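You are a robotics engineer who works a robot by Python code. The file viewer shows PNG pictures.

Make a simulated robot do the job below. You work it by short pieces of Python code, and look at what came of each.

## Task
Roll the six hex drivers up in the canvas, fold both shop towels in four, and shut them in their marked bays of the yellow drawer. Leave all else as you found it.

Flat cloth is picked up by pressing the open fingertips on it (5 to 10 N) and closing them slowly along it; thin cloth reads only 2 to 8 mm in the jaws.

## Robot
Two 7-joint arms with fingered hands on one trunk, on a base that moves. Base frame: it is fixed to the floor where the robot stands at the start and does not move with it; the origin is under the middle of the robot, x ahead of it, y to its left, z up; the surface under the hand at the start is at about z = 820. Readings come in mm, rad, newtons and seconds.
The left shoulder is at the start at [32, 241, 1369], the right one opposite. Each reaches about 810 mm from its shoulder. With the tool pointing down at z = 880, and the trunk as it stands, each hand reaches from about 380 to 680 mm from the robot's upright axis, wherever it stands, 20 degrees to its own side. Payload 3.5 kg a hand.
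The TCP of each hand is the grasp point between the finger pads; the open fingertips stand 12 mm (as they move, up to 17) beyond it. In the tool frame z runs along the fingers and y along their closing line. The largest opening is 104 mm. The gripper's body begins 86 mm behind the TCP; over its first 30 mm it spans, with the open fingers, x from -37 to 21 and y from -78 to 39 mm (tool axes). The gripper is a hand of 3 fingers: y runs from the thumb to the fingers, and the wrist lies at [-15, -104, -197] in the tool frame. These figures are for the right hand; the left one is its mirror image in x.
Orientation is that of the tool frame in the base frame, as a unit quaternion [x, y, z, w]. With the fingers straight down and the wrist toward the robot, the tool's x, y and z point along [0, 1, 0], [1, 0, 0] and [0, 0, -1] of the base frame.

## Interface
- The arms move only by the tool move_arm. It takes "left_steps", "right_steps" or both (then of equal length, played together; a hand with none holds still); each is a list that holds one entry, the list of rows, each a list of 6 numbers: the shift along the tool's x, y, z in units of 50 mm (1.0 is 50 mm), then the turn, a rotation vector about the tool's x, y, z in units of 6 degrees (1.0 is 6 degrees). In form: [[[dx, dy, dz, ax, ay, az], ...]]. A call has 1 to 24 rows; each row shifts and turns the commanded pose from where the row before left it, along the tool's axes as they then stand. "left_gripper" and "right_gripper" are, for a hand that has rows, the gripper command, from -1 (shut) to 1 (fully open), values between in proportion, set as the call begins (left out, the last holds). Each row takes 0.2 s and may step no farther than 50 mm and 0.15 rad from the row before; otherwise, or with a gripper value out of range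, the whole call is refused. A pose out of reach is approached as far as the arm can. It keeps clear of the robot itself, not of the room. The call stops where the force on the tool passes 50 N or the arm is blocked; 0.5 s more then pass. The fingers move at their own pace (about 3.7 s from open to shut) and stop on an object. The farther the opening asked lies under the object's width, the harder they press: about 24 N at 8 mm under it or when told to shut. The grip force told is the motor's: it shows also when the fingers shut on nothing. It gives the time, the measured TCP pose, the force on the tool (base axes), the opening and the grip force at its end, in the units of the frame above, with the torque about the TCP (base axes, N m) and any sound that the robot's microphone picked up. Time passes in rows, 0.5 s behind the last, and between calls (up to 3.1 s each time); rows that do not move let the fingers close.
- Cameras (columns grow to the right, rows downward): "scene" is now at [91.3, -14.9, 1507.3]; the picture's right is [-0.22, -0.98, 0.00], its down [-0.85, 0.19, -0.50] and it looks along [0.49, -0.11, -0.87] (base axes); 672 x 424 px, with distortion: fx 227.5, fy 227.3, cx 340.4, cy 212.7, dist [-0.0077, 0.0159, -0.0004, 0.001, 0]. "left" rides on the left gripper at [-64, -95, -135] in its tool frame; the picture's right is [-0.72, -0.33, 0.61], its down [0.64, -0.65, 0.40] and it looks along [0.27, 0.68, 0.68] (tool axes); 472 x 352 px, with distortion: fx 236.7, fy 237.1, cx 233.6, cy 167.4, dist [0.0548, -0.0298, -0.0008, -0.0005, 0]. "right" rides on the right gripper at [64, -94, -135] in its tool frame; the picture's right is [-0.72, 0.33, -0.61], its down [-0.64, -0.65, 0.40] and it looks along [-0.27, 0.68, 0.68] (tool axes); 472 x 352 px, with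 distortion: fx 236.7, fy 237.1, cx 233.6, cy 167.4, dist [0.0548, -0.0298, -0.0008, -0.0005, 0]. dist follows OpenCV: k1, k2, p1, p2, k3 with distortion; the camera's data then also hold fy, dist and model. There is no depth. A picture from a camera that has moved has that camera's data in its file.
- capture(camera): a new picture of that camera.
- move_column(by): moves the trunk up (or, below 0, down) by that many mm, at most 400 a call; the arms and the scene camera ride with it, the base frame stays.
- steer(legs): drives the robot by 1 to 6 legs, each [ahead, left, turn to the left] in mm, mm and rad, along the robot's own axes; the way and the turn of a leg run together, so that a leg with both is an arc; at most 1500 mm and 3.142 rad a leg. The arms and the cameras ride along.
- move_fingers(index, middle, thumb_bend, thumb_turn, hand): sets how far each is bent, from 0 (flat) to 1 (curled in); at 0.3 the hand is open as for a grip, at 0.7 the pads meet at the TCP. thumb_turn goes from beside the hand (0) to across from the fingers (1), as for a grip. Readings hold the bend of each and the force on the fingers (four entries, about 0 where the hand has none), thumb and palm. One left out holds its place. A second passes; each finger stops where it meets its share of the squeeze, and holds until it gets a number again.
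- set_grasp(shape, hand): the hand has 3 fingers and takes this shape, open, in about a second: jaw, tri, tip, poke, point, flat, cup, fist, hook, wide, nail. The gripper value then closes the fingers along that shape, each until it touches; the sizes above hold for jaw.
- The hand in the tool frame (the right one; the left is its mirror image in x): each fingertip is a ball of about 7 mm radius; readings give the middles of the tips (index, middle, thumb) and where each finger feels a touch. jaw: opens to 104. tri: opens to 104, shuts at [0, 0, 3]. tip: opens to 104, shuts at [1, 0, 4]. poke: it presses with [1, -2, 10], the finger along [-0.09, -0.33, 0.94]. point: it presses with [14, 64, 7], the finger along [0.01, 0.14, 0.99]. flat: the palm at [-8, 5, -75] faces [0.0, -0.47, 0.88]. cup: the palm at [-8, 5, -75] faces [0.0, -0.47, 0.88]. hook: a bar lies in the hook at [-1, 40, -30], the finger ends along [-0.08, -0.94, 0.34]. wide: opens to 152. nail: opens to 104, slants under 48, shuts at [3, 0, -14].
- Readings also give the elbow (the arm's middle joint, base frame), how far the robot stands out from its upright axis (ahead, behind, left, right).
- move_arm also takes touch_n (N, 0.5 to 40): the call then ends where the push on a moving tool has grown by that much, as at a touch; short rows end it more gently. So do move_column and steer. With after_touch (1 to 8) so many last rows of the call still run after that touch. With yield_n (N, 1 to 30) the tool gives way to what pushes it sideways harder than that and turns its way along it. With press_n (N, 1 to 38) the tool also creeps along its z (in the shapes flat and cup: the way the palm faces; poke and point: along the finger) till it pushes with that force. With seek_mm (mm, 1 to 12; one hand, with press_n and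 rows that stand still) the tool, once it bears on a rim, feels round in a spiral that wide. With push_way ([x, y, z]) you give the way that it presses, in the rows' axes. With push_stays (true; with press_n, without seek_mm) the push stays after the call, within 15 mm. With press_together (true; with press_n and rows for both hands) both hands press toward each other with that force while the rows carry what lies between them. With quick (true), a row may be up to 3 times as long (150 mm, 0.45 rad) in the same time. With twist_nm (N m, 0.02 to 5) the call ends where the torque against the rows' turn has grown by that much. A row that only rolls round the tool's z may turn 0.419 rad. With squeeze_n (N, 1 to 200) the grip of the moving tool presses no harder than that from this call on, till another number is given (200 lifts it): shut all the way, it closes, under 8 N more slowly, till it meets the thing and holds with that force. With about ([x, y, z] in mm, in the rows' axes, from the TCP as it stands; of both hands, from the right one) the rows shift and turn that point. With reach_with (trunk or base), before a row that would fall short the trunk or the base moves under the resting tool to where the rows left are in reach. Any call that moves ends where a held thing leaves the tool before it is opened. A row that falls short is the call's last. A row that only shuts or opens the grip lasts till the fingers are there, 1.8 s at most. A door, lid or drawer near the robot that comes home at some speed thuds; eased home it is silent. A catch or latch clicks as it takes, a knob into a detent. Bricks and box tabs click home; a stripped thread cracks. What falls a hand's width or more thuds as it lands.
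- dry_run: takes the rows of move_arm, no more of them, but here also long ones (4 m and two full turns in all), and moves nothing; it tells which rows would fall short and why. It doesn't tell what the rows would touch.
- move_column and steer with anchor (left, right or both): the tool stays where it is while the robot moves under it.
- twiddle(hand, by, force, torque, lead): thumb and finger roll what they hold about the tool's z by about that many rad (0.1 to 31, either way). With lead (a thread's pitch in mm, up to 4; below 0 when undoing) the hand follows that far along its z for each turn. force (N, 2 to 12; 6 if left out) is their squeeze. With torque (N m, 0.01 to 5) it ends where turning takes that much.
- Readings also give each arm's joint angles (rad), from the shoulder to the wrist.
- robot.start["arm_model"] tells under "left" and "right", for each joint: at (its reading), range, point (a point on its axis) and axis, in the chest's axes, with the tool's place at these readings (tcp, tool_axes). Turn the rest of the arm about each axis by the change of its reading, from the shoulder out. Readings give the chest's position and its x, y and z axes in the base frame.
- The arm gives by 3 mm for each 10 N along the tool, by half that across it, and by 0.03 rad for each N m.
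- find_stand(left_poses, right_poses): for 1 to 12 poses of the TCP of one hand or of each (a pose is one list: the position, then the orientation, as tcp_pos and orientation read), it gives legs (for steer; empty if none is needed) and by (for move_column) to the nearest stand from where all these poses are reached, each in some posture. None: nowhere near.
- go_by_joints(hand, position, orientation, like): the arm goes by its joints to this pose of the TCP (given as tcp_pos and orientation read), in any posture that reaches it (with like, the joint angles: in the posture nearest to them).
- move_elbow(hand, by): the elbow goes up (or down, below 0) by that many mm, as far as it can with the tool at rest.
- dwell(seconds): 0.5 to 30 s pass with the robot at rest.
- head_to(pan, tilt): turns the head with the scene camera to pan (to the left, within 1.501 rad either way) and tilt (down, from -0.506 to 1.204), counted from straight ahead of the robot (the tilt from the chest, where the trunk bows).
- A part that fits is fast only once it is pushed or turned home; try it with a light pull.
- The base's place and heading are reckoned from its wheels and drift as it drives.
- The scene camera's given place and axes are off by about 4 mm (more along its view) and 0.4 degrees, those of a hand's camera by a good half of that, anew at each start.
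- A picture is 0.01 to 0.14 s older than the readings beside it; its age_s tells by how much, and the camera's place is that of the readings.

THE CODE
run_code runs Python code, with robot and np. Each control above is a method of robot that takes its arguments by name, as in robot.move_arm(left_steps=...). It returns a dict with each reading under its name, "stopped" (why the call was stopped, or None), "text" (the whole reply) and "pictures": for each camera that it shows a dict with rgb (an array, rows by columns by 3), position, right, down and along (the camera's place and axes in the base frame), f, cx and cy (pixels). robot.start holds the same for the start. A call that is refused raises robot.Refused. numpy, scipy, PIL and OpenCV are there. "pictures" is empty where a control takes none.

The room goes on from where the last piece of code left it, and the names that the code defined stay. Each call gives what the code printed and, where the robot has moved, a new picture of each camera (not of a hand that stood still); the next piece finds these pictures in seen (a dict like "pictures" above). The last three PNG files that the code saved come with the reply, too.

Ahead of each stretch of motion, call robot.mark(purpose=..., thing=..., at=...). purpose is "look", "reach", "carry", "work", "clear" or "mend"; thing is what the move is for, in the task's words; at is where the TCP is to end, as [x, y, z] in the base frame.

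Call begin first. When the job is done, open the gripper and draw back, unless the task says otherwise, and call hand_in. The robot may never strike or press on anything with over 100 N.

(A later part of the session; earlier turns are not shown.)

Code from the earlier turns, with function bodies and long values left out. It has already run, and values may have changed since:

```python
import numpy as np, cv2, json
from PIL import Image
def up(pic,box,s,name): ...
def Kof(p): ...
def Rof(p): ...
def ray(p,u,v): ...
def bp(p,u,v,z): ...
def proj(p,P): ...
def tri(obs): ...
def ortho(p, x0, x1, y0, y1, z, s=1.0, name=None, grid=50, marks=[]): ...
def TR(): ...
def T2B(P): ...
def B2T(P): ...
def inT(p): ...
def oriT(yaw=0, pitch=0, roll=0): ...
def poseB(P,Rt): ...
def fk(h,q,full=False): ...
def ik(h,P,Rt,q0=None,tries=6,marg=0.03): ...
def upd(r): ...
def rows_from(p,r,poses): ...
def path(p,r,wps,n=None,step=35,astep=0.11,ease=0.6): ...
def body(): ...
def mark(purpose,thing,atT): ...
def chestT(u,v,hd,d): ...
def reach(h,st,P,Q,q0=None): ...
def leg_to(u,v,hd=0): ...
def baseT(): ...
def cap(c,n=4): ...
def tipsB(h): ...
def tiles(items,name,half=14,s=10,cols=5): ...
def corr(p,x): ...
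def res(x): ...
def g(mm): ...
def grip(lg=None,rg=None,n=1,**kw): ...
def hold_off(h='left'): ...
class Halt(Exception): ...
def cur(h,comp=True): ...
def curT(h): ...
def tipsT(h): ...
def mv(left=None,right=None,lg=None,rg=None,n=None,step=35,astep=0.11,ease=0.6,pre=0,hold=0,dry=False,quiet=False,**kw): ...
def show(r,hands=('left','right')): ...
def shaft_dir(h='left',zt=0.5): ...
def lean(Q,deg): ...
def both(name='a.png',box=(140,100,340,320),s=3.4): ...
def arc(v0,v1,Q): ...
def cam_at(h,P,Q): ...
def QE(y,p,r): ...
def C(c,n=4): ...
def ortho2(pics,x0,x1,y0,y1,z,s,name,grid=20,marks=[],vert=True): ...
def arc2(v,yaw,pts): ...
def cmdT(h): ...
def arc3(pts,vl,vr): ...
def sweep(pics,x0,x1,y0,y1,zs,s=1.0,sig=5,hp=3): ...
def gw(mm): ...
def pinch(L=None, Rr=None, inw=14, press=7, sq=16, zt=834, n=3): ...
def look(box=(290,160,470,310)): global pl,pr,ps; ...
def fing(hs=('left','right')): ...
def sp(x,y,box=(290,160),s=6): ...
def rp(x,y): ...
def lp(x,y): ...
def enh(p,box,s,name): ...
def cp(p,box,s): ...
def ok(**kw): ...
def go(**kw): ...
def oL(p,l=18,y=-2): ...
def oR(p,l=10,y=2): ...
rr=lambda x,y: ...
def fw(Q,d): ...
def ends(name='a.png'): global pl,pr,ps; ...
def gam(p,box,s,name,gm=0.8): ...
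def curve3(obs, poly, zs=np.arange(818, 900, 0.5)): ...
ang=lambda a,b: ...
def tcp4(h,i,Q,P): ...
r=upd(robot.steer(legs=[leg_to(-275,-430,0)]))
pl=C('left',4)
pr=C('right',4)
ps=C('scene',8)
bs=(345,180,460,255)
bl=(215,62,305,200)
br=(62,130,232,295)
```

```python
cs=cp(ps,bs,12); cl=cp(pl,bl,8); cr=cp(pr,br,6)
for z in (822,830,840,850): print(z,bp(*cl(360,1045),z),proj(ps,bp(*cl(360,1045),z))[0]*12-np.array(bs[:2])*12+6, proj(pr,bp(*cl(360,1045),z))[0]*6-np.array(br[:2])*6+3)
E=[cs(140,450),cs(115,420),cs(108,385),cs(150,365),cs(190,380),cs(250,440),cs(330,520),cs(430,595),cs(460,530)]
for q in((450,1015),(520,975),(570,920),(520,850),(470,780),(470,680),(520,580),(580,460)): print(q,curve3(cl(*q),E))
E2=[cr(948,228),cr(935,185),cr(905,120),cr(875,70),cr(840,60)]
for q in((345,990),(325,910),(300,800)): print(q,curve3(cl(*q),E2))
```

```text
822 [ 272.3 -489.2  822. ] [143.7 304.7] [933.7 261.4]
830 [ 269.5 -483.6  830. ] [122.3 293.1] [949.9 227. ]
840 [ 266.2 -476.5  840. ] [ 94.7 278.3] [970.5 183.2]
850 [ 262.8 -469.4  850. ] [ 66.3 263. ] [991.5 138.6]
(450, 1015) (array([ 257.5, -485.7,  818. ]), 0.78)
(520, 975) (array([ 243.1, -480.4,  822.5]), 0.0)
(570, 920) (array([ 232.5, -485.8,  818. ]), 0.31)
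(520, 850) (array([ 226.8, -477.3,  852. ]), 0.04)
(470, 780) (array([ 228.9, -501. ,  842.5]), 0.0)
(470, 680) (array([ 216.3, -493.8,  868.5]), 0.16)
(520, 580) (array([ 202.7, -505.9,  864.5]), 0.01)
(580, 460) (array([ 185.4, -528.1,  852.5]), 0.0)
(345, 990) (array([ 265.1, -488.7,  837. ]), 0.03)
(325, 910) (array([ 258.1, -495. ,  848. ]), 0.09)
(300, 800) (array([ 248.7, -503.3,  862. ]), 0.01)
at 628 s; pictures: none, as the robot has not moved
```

```python
QL=oriT(-100,0.5)
mark('reach','corner of the purple towel',[248,-490,851])
go(left=[([250,-480,900],QL),([248,-489,872],QL),([248,-489,851],QL)],right=[([215,-660,960],oriT(85,0.5))],lg=gw(24),n=8,quiet=True)
grip(lg=-1,n=3,squeeze_n=14)
mark('work','lift the purple towel by a corner',[245,-470,930])
go(left=[([247,-484,890],QL),([245,-470,935],QL)],n=5)
look((290,130,460,270))
```

```text
L [ 248.  -489.1  851.5] ypr [-100.     0.5    0.2] F [0.1 0.  0. ] gap 0.0 grip 14.4 q [1.46, 0.07, -1.67, 0.92, 2.02, -0.97, -1.12]
L [ 245.4 -469.4  935.1] ypr [-100.1    0.5   -0.2] F [-0.1 -0.4 -1.1] gap 0.0 grip 2.8 q [1.62, 0.2, -1.65, 1.13, 2.06, -1.04, -0.98]
at 635 s; pictures: scene, right, left, a.png, s.png
```

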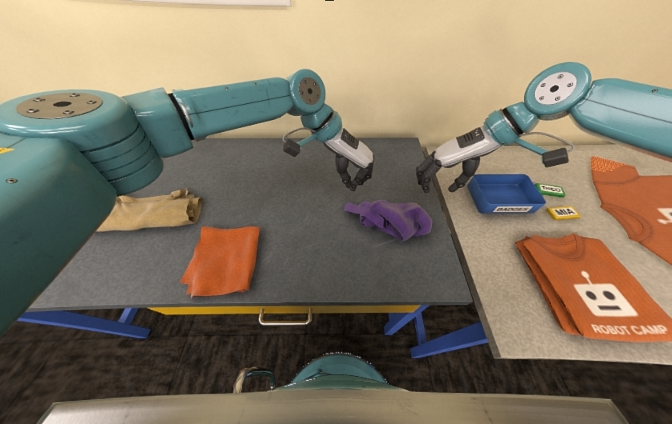

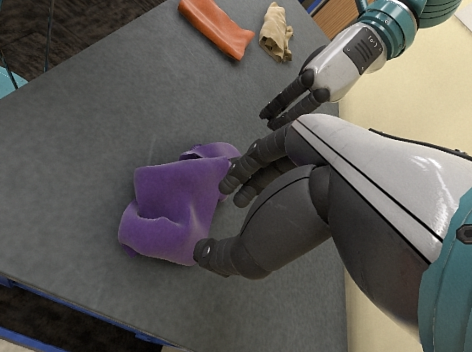

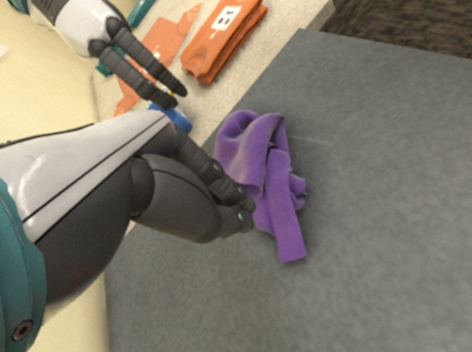

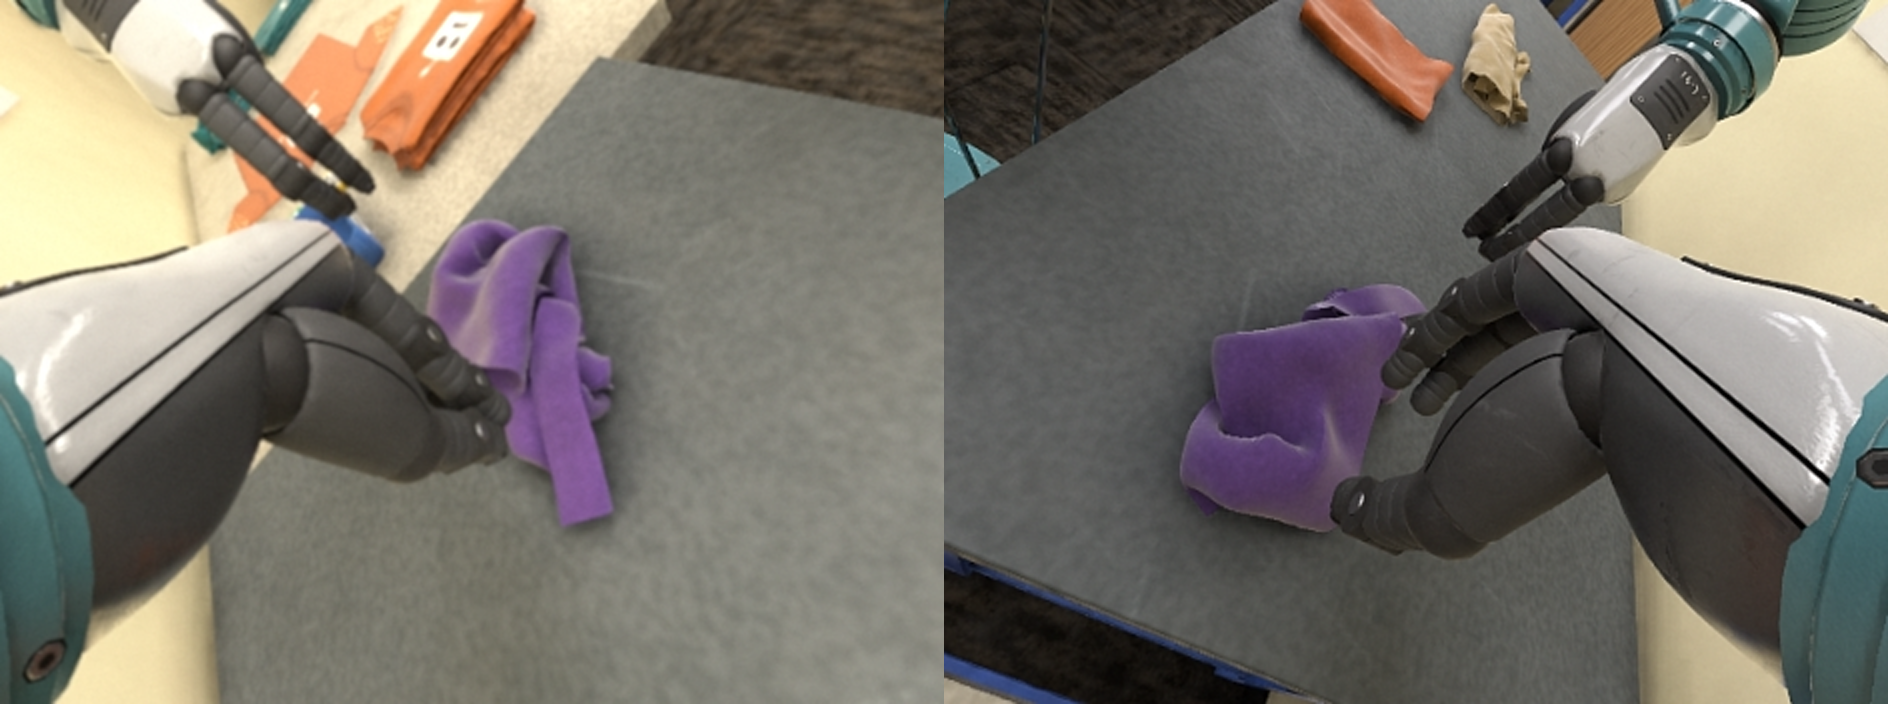

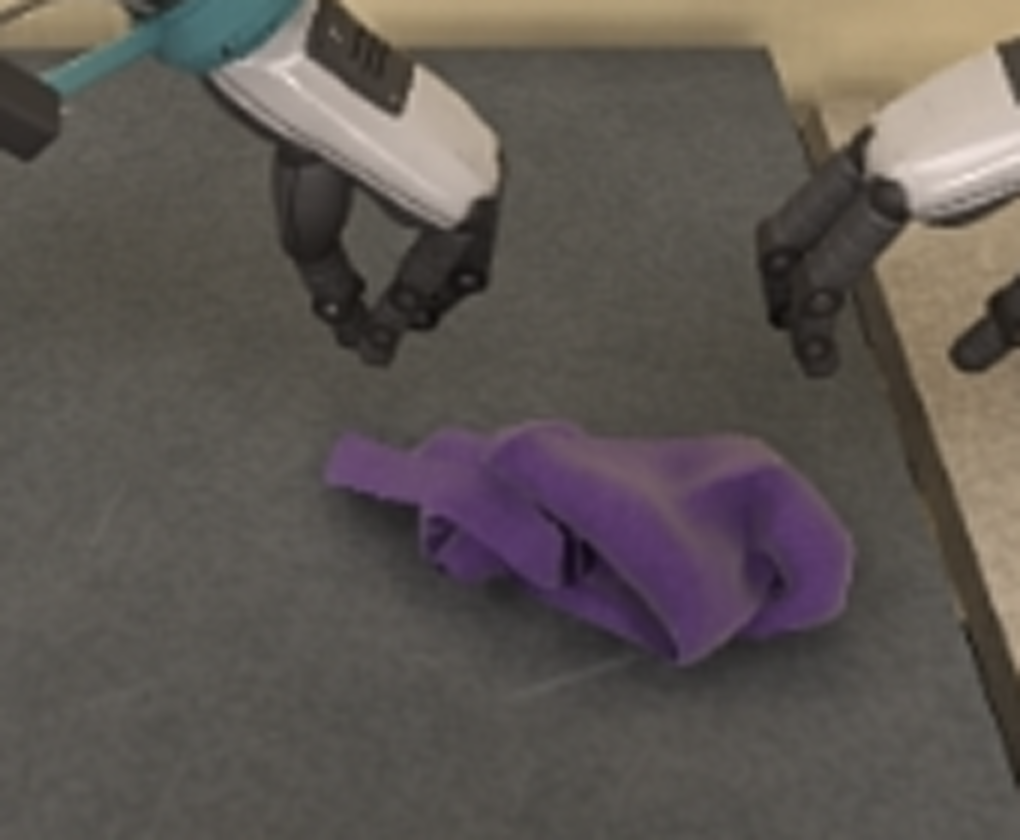

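```python
pl=C('left',4); ps=C('scene',6)
bl=(245,140,325,275); bs=(335,192,400,240)
gam(pl,bl,8,'l.png',0.9); gam(ps,bs,16,'s.png',0.8)
cs=cp(ps,(290,130,460,270),6)
print(tri([lp(562,527),cs(345,433)]),tri([lp(612,512),cs(322,480)]))
print(tri([lp(550,470),cs(410,450)]),curve3(lp(598,440),[cs(322,480),cs(420,502),cs(470,520)]))
```

```text
(array([ 277.1, -462.6,  831. ]), [[0.5, 0.1], [0.1, -0.1]]) (array([ 252.2, -451.5,  827.3]), [[0.6, 0.2], [0.2, -0.1]])
(array([ 264.6, -491.3,  831.1]), [[-1.4, -0.3], [-0.4, 0.4]]) (array([ 229.9, -473.2,  848. ]), 0.0)
at 638 s; pictures: l.png, s.png
```

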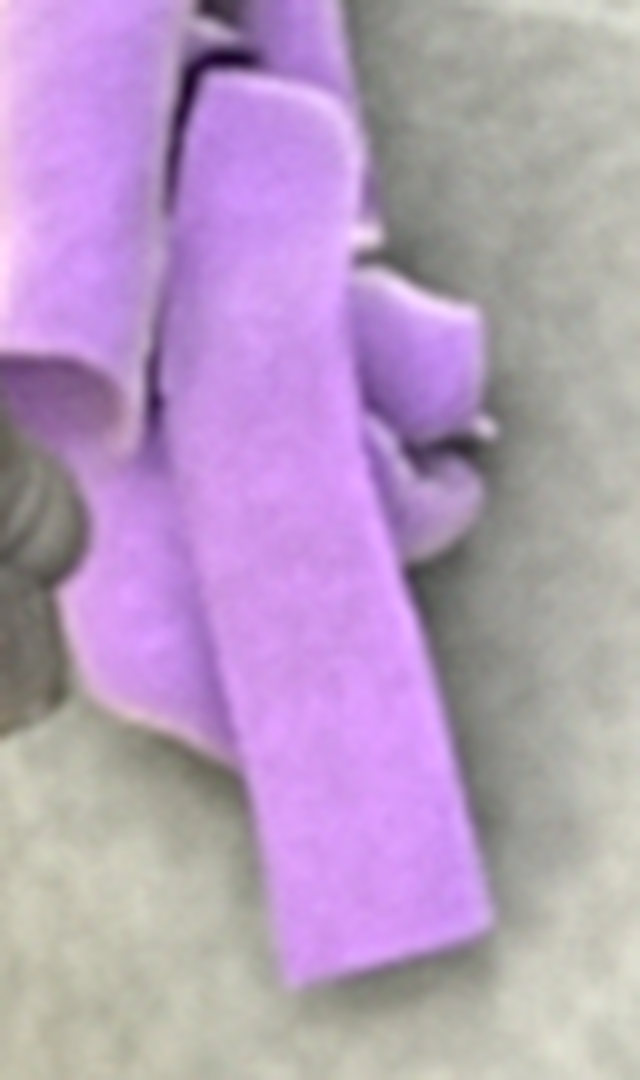

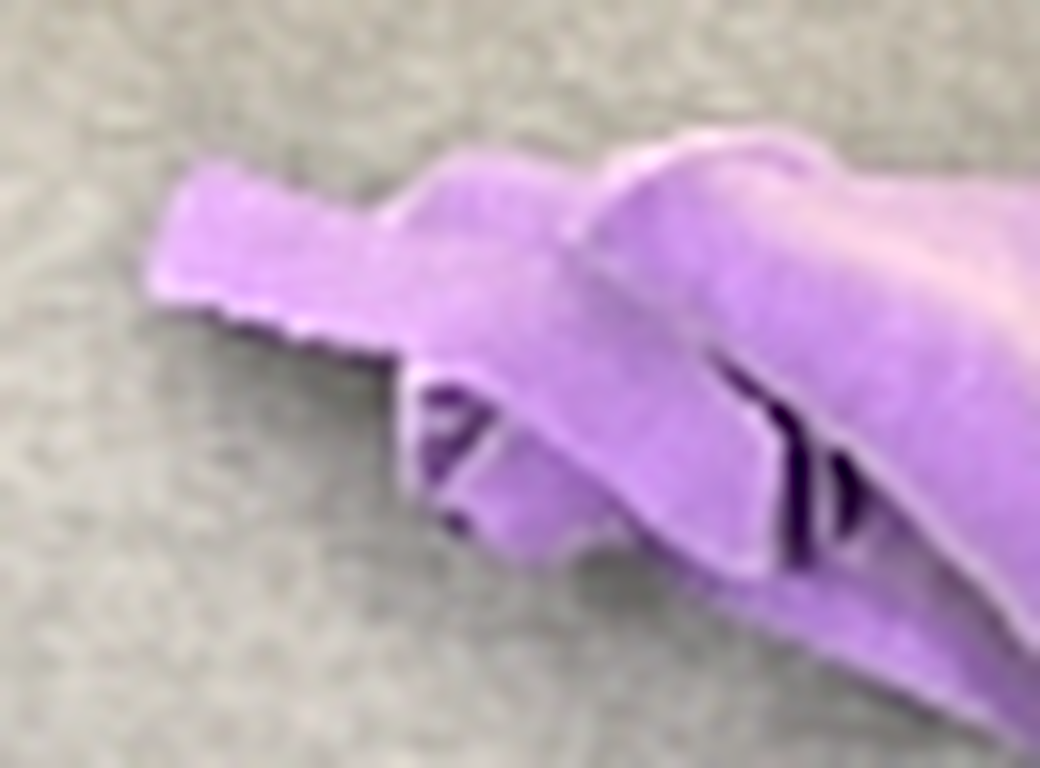

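```python
import glob
fs=sorted(glob.glob('pics/*')); print(len(fs),fs[:12],fs[-6:])
st=robot.start['pictures']; print(st.keys())
Image.fromarray(cv2.resize(st['scene']['rgb'],None,fx=2.6,fy=2.6,interpolation=cv2.INTER_CUBIC)).save('s.png')
Image.fromarray(cv2.resize(ps['rgb'],None,fx=2.6,fy=2.6,interpolation=cv2.INTER_CUBIC)).save('b.png')
```

```text
3310 ['pics/000_left.json', 'pics/000_left.png', 'pics/000_right.json', 'pics/000_right.png', 'pics/000_scene.json', 'pics/000_scene.png', 'pics/001_left.json', 'pics/001_left.png', 'pics/001_right.json', 'pics/001_right.png', 'pics/001_scene.json', 'pics/001_scene.png'] ['pics/994_scene.json', 'pics/994_scene.png', 'pics/998_left.json', 'pics/998_left.png', 'pics/999_left.json', 'pics/999_left.png']
dict_keys(['scene', 'right', 'left'])
at 638 s; pictures: s.png, b.png
```

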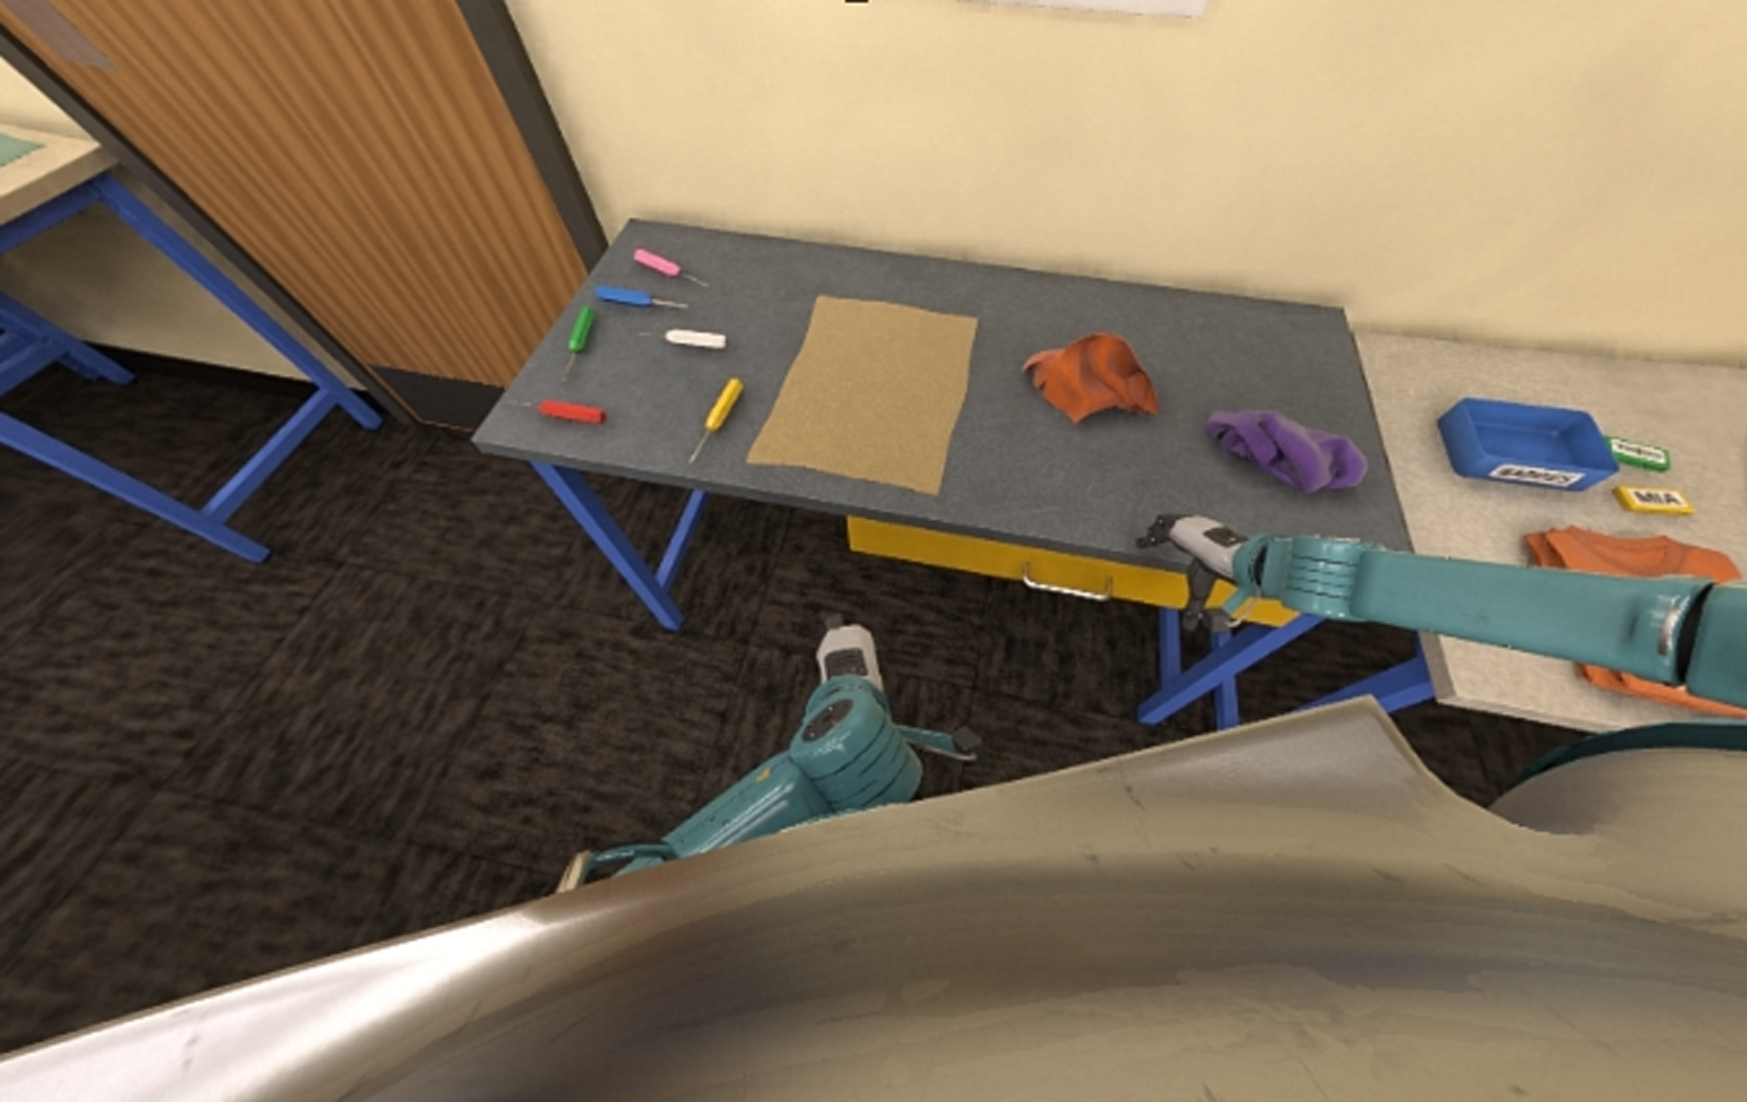

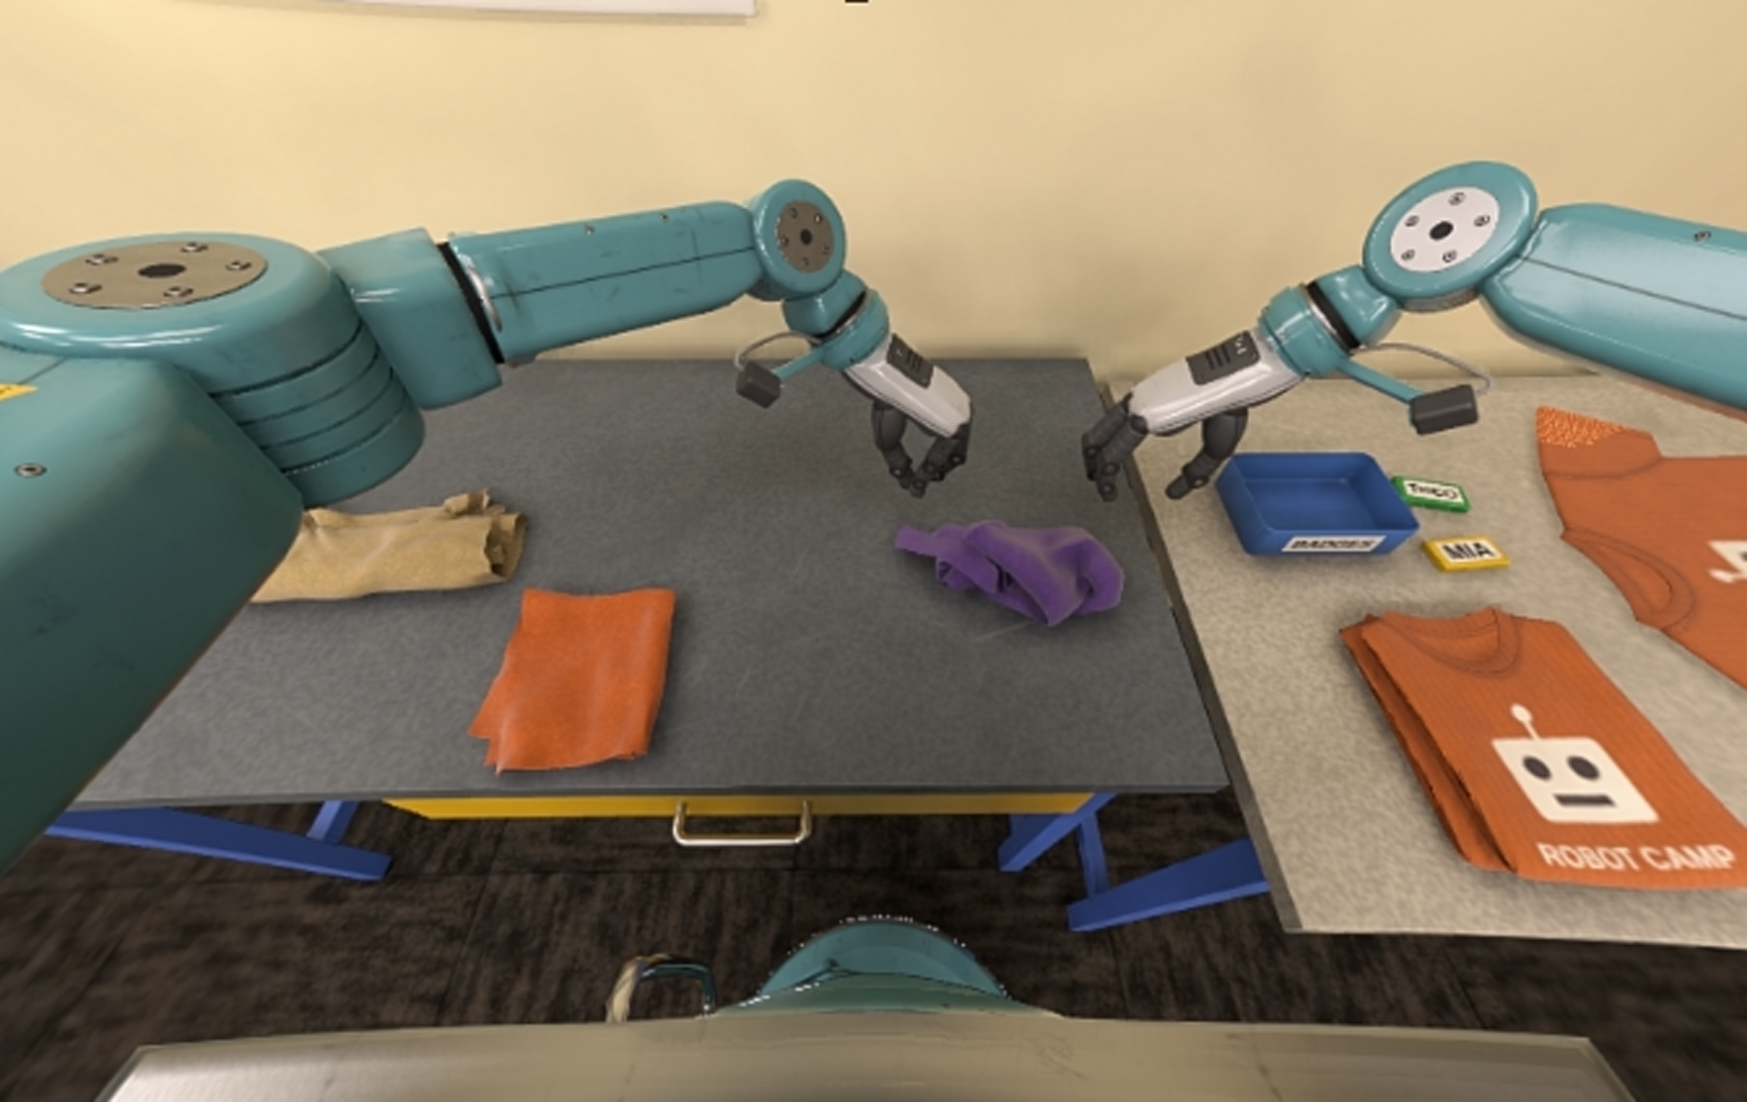

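```python
pr=C('right',6); gam(pr,(170,132,255,180),14,'r.png',0.8)
import json
def load(fn):
    j=json.load(open(fn[:-4]+'.json')); j['rgb']=np.array(Image.open(fn).convert('RGB')); return j
cand=[]
for fn in glob.glob('pics/*_right.png')+glob.glob('pics/*_left.png'):
    im=np.array(Image.open(fn).convert('RGB')).astype(int)
    m=(im[...,2]>im[...,1]+35)&(im[...,0]>im[...,1]+15)
    cand.append((int(m.sum()),fn))
cand.sort(reverse=True); print(cand[:40])
```

```text
[(10021, 'pics/1691_right.png'), (9637, 'pics/1693_right.png'), (9375, 'pics/1694_right.png'), (8812, 'pics/1703_right.png'), (8082, 'pics/1692_right.png'), (6095, 'pics/1414_right.png'), (5864, 'pics/1410_right.png'), (5749, 'pics/1709_left.png'), (5696, 'pics/1711_right.png'), (5653, 'pics/1710_left.png'), (5584, 'pics/1720_left.png'), (5489, 'pics/1409_right.png'), (5485, 'pics/1730_right.png'), (5434, 'pics/1716_left.png'), (5428, 'pics/1732_right.png'), (5417, 'pics/1728_right.png'), (5409, 'pics/1731_right.png'), (5397, 'pics/1717_left.png'), (5331, 'pics/1719_left.png'), (5266, 'pics/1727_right.png'), (5246, 'pics/1718_left.png'), (4917, 'pics/1712_right.png'), (4896, 'pics/1716_right.png'), (4644, 'pics/1395_right.png'), (4641, 'pics/1396_right.png'), (4502, 'pics/1400_right.png'), (3791, 'pics/1729_right.png'), (3763, 'pics/1374_right.png'), (3685, 'pics/1383_right.png'), (3596, 'pics/1688_left.png'), (3595, 'pics/1369_right.png'), (3579, 'pics/1382_right.png'), (3503, 'pics/1380_right.png'), (3501, 'pics/1384_right.png'), (3461, 'pics/1690_left.png'), (3433, 'pics/1381_right.png'), (3315, 'pics/1370_right.png'), (3237, 'pics/1689_left.png'), (3231, 'pics/1687_left.png'), (3225, 'pics/1703_left.png')]
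at 640 s; pictures: r.png
```

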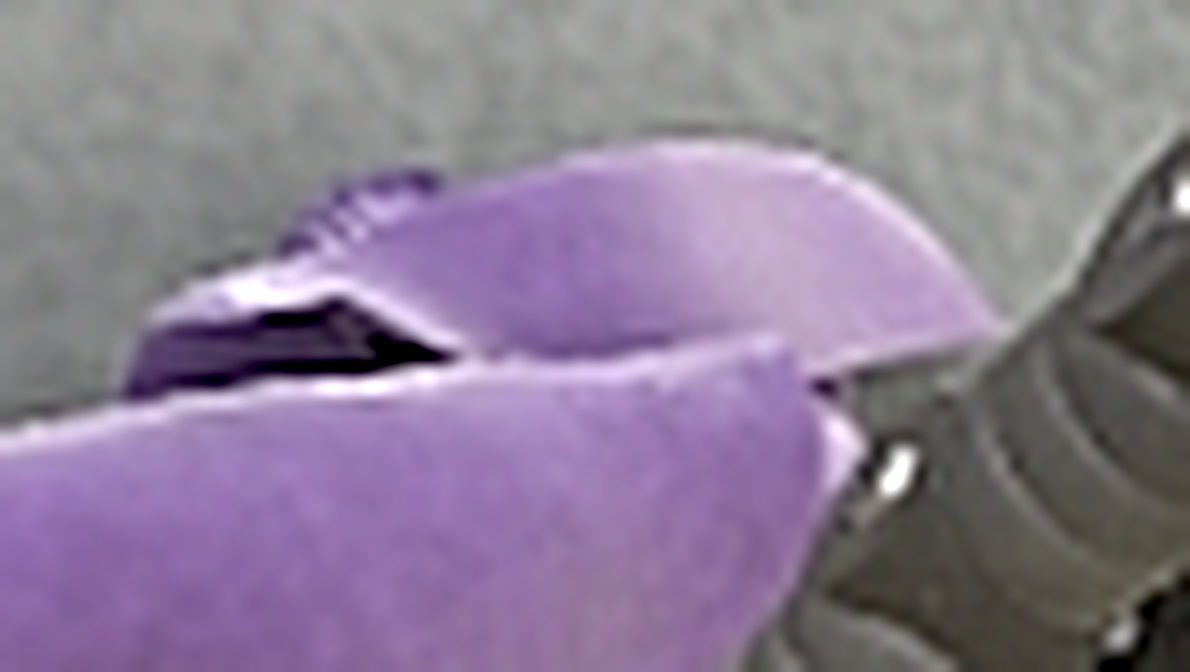

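```python
def crop(fn,s=4,pad=12):
    im=np.array(Image.open(fn).convert('RGB')); a=im.astype(int)
    m=(a[...,2]>a[...,1]+35)&(a[...,0]>a[...,1]+15); m=cv2.morphologyEx(m.astype(np.uint8),cv2.MORPH_OPEN,np.ones((5,5)))
    n,lab,stt,_=cv2.connectedComponentsWithStats(m); k=1+stt[1:,4].argmax(); x,y,w,h=stt[k,:4]
    box=(max(0,x-pad),max(0,y-pad),min(im.shape[1],x+w+pad),min(im.shape[0],y+h+pad))
    c=gam({'rgb':im},box,s,None,0.8); out=np.zeros((640,620,3),np.uint8); c=c[:640,:620]; out[:c.shape[0],:c.shape[1]]=c
    cv2.putText(out,fn[5:-4],(5,20),0,0.7,(255,255,0),2); return out
print(sorted(f for f in glob.glob('pics/17[01]*_left.png')))
Image.fromarray(np.hstack([crop('pics/1709_left.png'),crop('pics/1710_left.png'),crop('pics/1716_left.png')])).save('a.png')
Image.fromarray(np.hstack([crop('pics/1414_right.png'),crop('pics/1395_right.png'),crop('pics/1688_left.png',5)])).save('b.png')
```

```text
['pics/1703_left.png', 'pics/1709_left.png', 'pics/1710_left.png', 'pics/1716_left.png', 'pics/1717_left.png', 'pics/1718_left.png', 'pics/1719_left.png']
at 640 s; pictures: a.png, b.png
```

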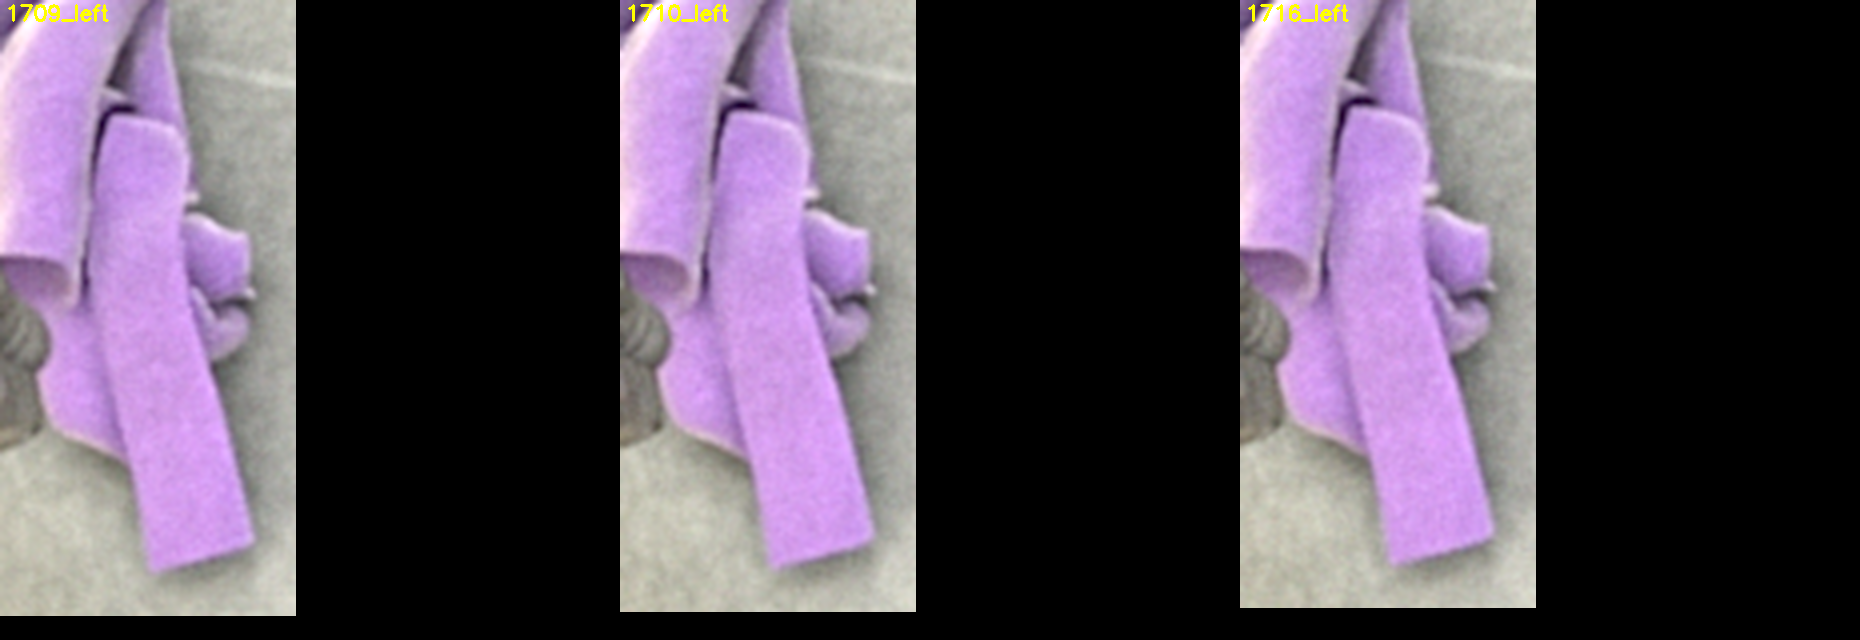

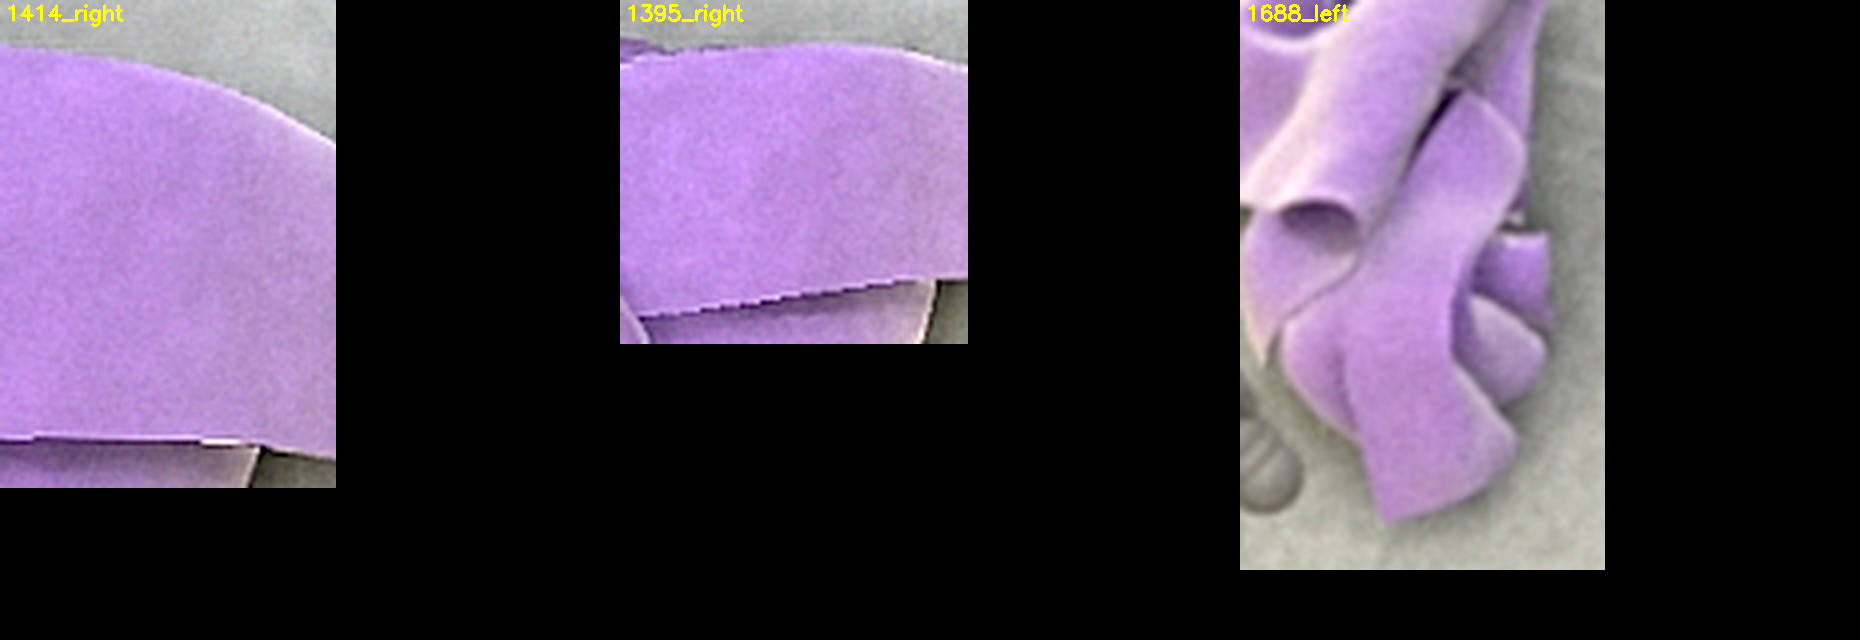

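```python
cl=cp(pl,(245,140,325,275),8); cs=cp(ps,(335,192,400,240),16); cr=cp(pr,(170,132,255,180),14)
print(tri([cl(135,455),cs(570,238)]), tri([cl(120,400),cr(785,340)]), tri([cl(110,385),cr(785,340),cs(590,215)]))
top=[cr(785,340),cr(650,370),cr(460,362),cr(250,390),cr(0,440)]
for q in((150,300),(165,150),(180,20)): print(curve3(cl(*q),top))
ortho2([pl,pr,ps],140,300,-700,-440,870,2.35,'o.png',vert=False)
```

```text
(array([ 242.1, -522.2,  853.6]), [[-0.2, -0.0], [-0.1, 0.1]]) (array([ 235.8, -519.7,  867.4]), [[-0.0, 0.0], [-0.0, -0.0]]) (array([ 235. , -522.2,  869.3]), [[-0.4, -0.6], [-0.2, 0.3], [-0.4, 0.0]])
(array([ 223.9, -531.5,  862.5]), 0.09)
(array([ 206.8, -546.5,  864.5]), 0.06)
(array([ 191., -563.,  863.]), 0.08)
at 640 s; pictures: o.png
```

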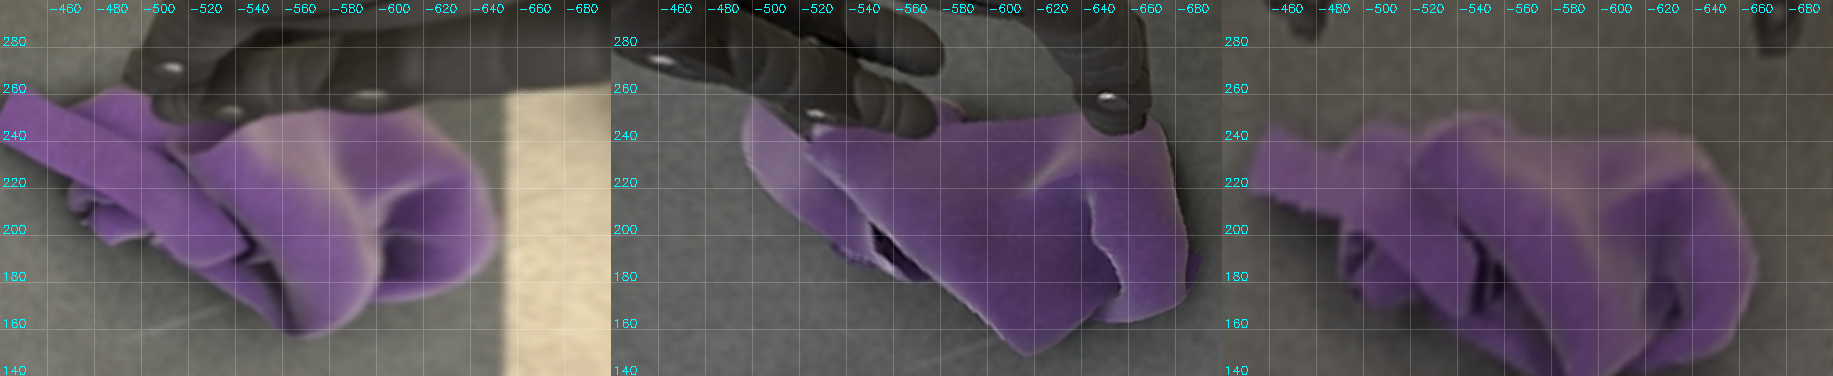

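```python
QL=oriT(-50,0.5)
mark('mend','edge of the purple towel',[229,-540,863])
go(left=[([232,-530,905],QL),([229,-540,885],QL),([229,-540,863],QL)],lg=gw(36),n=8,quiet=True)
grip(lg=-1,n=4,squeeze_n=14)
mark('work','lift the purple towel',[225,-540,960])
go(left=[([225,-535,960],oriT(-60,0.5))],right=[([200,-720,985],oriT(85,0.5))],n=6)
look((290,110,490,270))
```

```text
Traceback (most recent call last):
  File "code216", line 3, in <module>
    go(left=[([232,-530,905],QL),([229,-540,885],QL),([229,-540,863],QL)],lg=gw(36),n=8,quiet=True)
    ~~^^^^^^^^^^^^^^^^^^^^^^^^^^^^^^^^^^^^^^^^^^^^^^^^^^^^^^^^^^^^^^^^^^^^^^^^^^^^^^^^^^^^^^^^^^^^^
  File "code121", line 10, in go
    ok(**kw); return mv(**kw)
                     ~~^^^^^^
  File "code24", line 11, in mv
    a=np.array(rows[h]); assert np.linalg.norm(a[:,:3],axis=1).max()<=1.0 and np.linalg.norm(a[:,3:],axis=1).max()<=1.43,(h,np.linalg.norm(a[:,:3],axis=1).max(),np.linalg.norm(a[:,3:],axis=1).max())
                                ^^^^^^^^^^^^^^^^^^^^^^^^^^^^^^^^^^^^^^^^^^^^^^^^^^^^^^^^^^^^^^^^^^^^^^^^^^^^^^^^^^^^^^^^
AssertionError: ('left', np.float64(0.6469636158818678), np.float64(1.4713151250322465))
at 640 s; pictures: scene
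```

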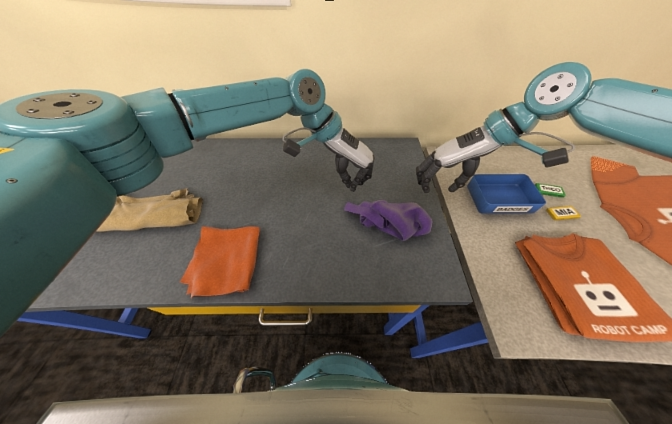

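```python
go(left=[([232,-530,905],QL),([229,-540,885],QL),([229,-540,863],QL)],right=[([205,-715,985],oriT(85,0.5))],lg=gw(36),quiet=True)
grip(lg=-1,n=4,squeeze_n=14)
mark('work','lift the purple towel',[225,-540,960])
go(left=[([225,-535,960],oriT(-60,0.5))],n=6)
look((290,110,490,270))
```

```text
L [ 228.7 -540.6  862.6] ypr [-50.    0.3   0. ] F [-0.3  0.2  0. ] gap 0.0 grip 13.9 q [1.71, 0.02, -2.05, 1.4, 1.13, -0.59, 0.86]
L [ 225.2 -535.2  960.7] ypr [-59.8   0.6  -0.3] F [-0.9  0.9 -1.7] gap 0.0 grip 13.9 q [1.89, 0.11, -1.94, 1.48, 1.54, -0.64, 0.43]
at 650 s; pictures: scene, right, left, a.png, s.png
```

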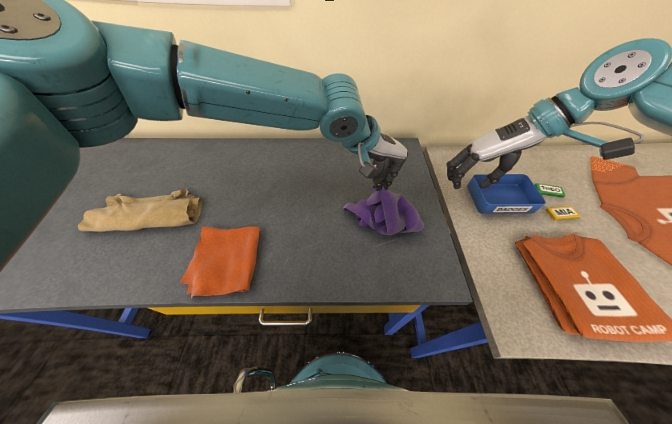

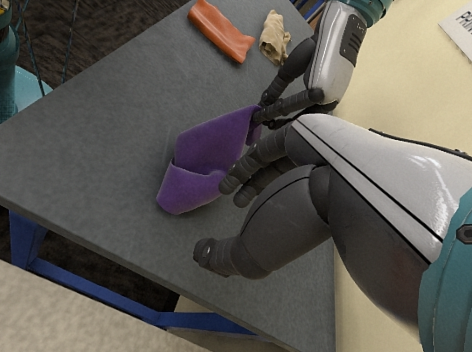

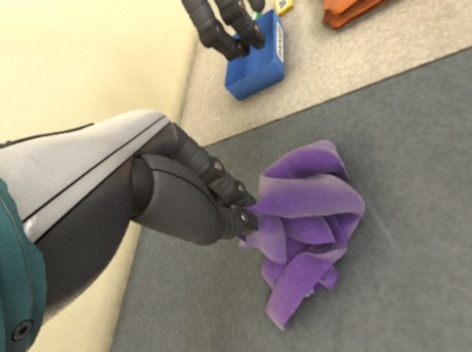

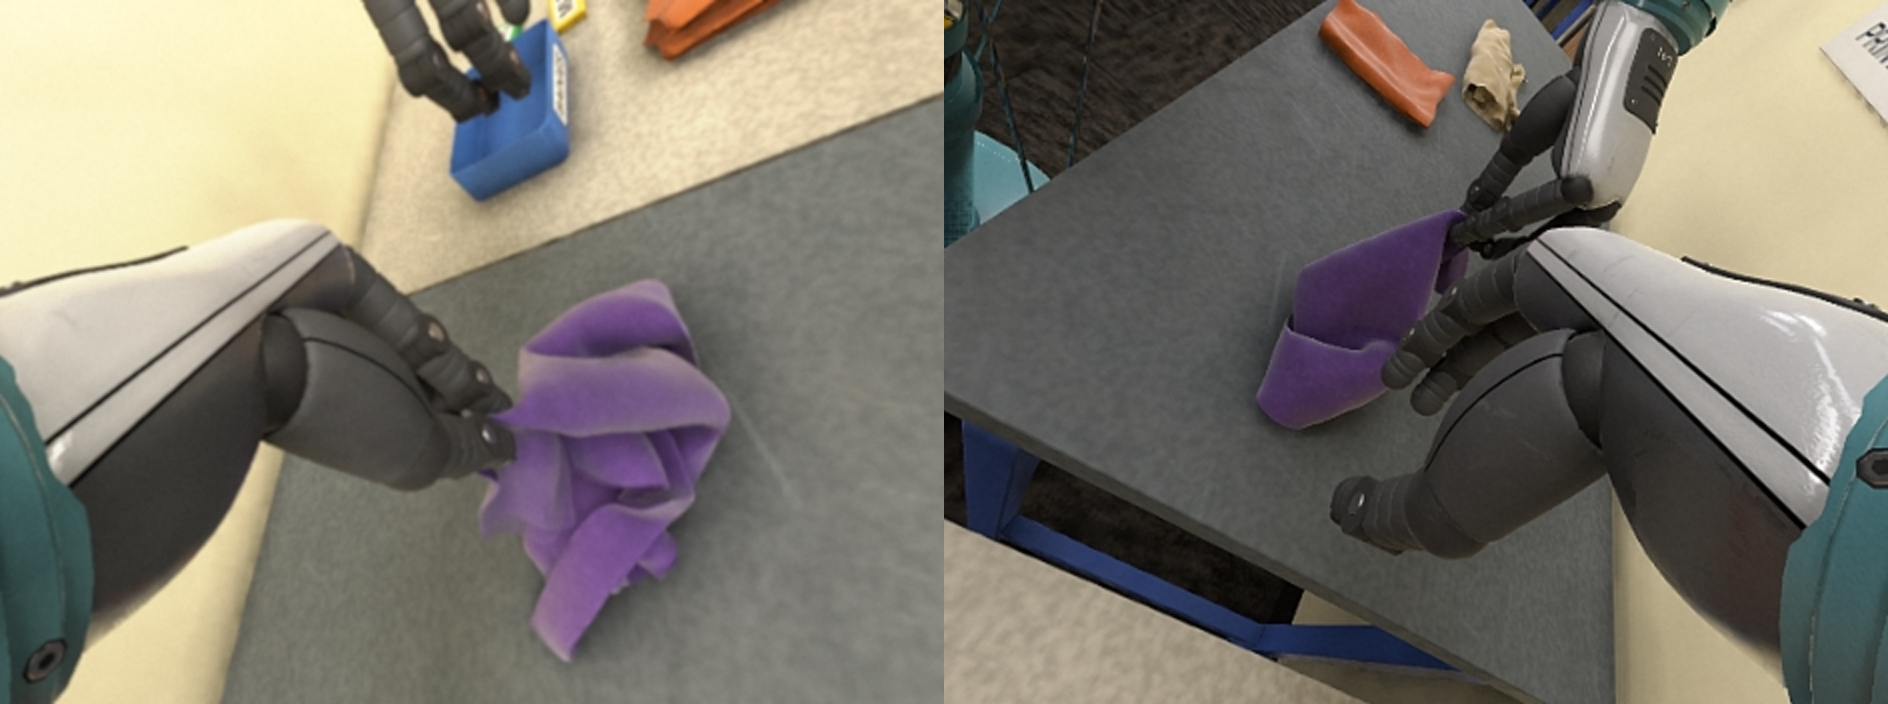

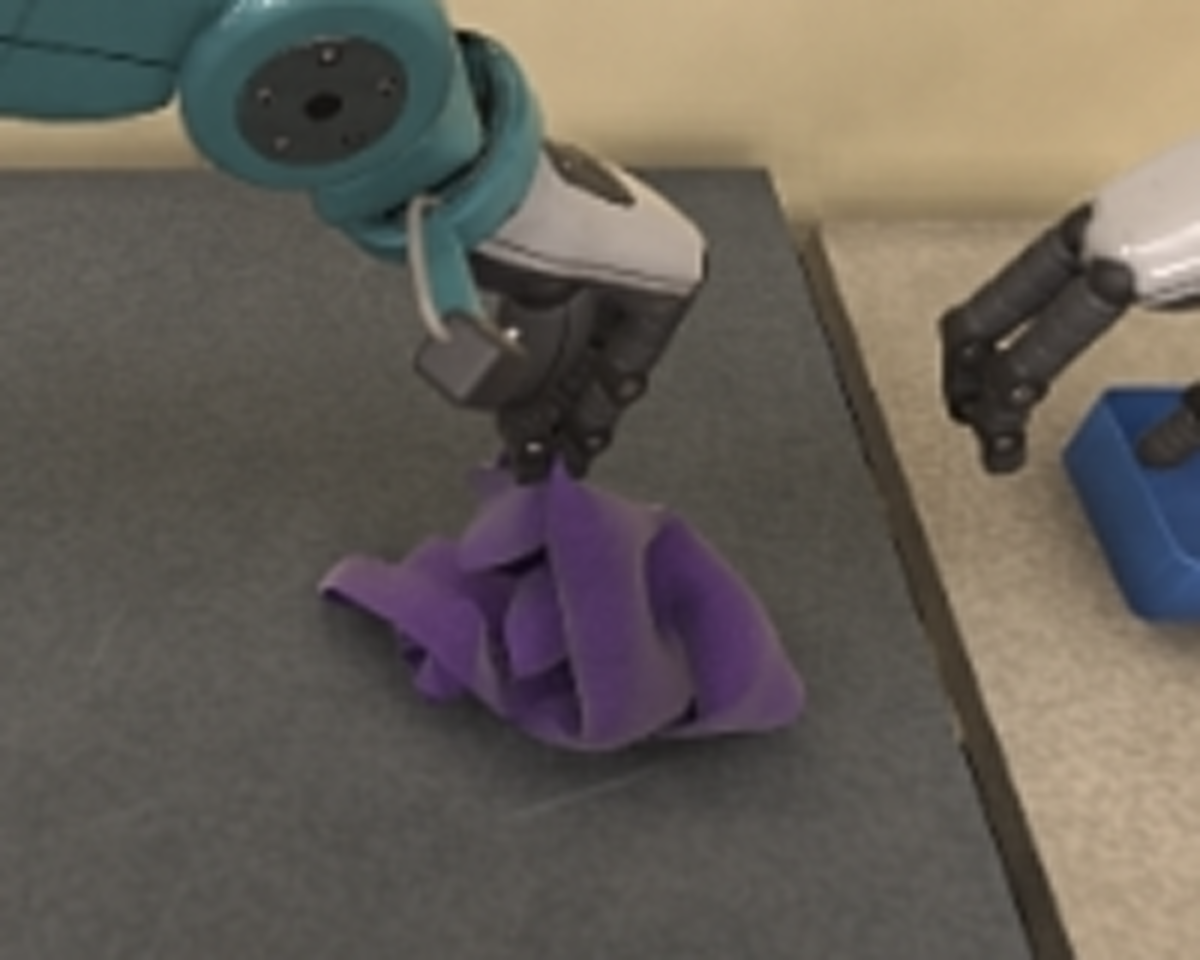

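```python
mark('work','lift the purple towel',[215,-535,1170])
go(left=[([215,-535,1170],oriT(-80,-10))],n=9)
r=upd(robot.dwell(seconds=0.5))
look((280,30,520,270))
```

```text
L [ 214.5 -534.5 1169.5] ypr [-80.4  -9.9   0.4] F [-0.4  0.  -0.3] gap 0.0 grip 14.2 q [2.01, 0.23, -1.51, 1.38, 2.02, -0.95, -0.25]
at 654 s; pictures: scene, left, a.png, s.png
```

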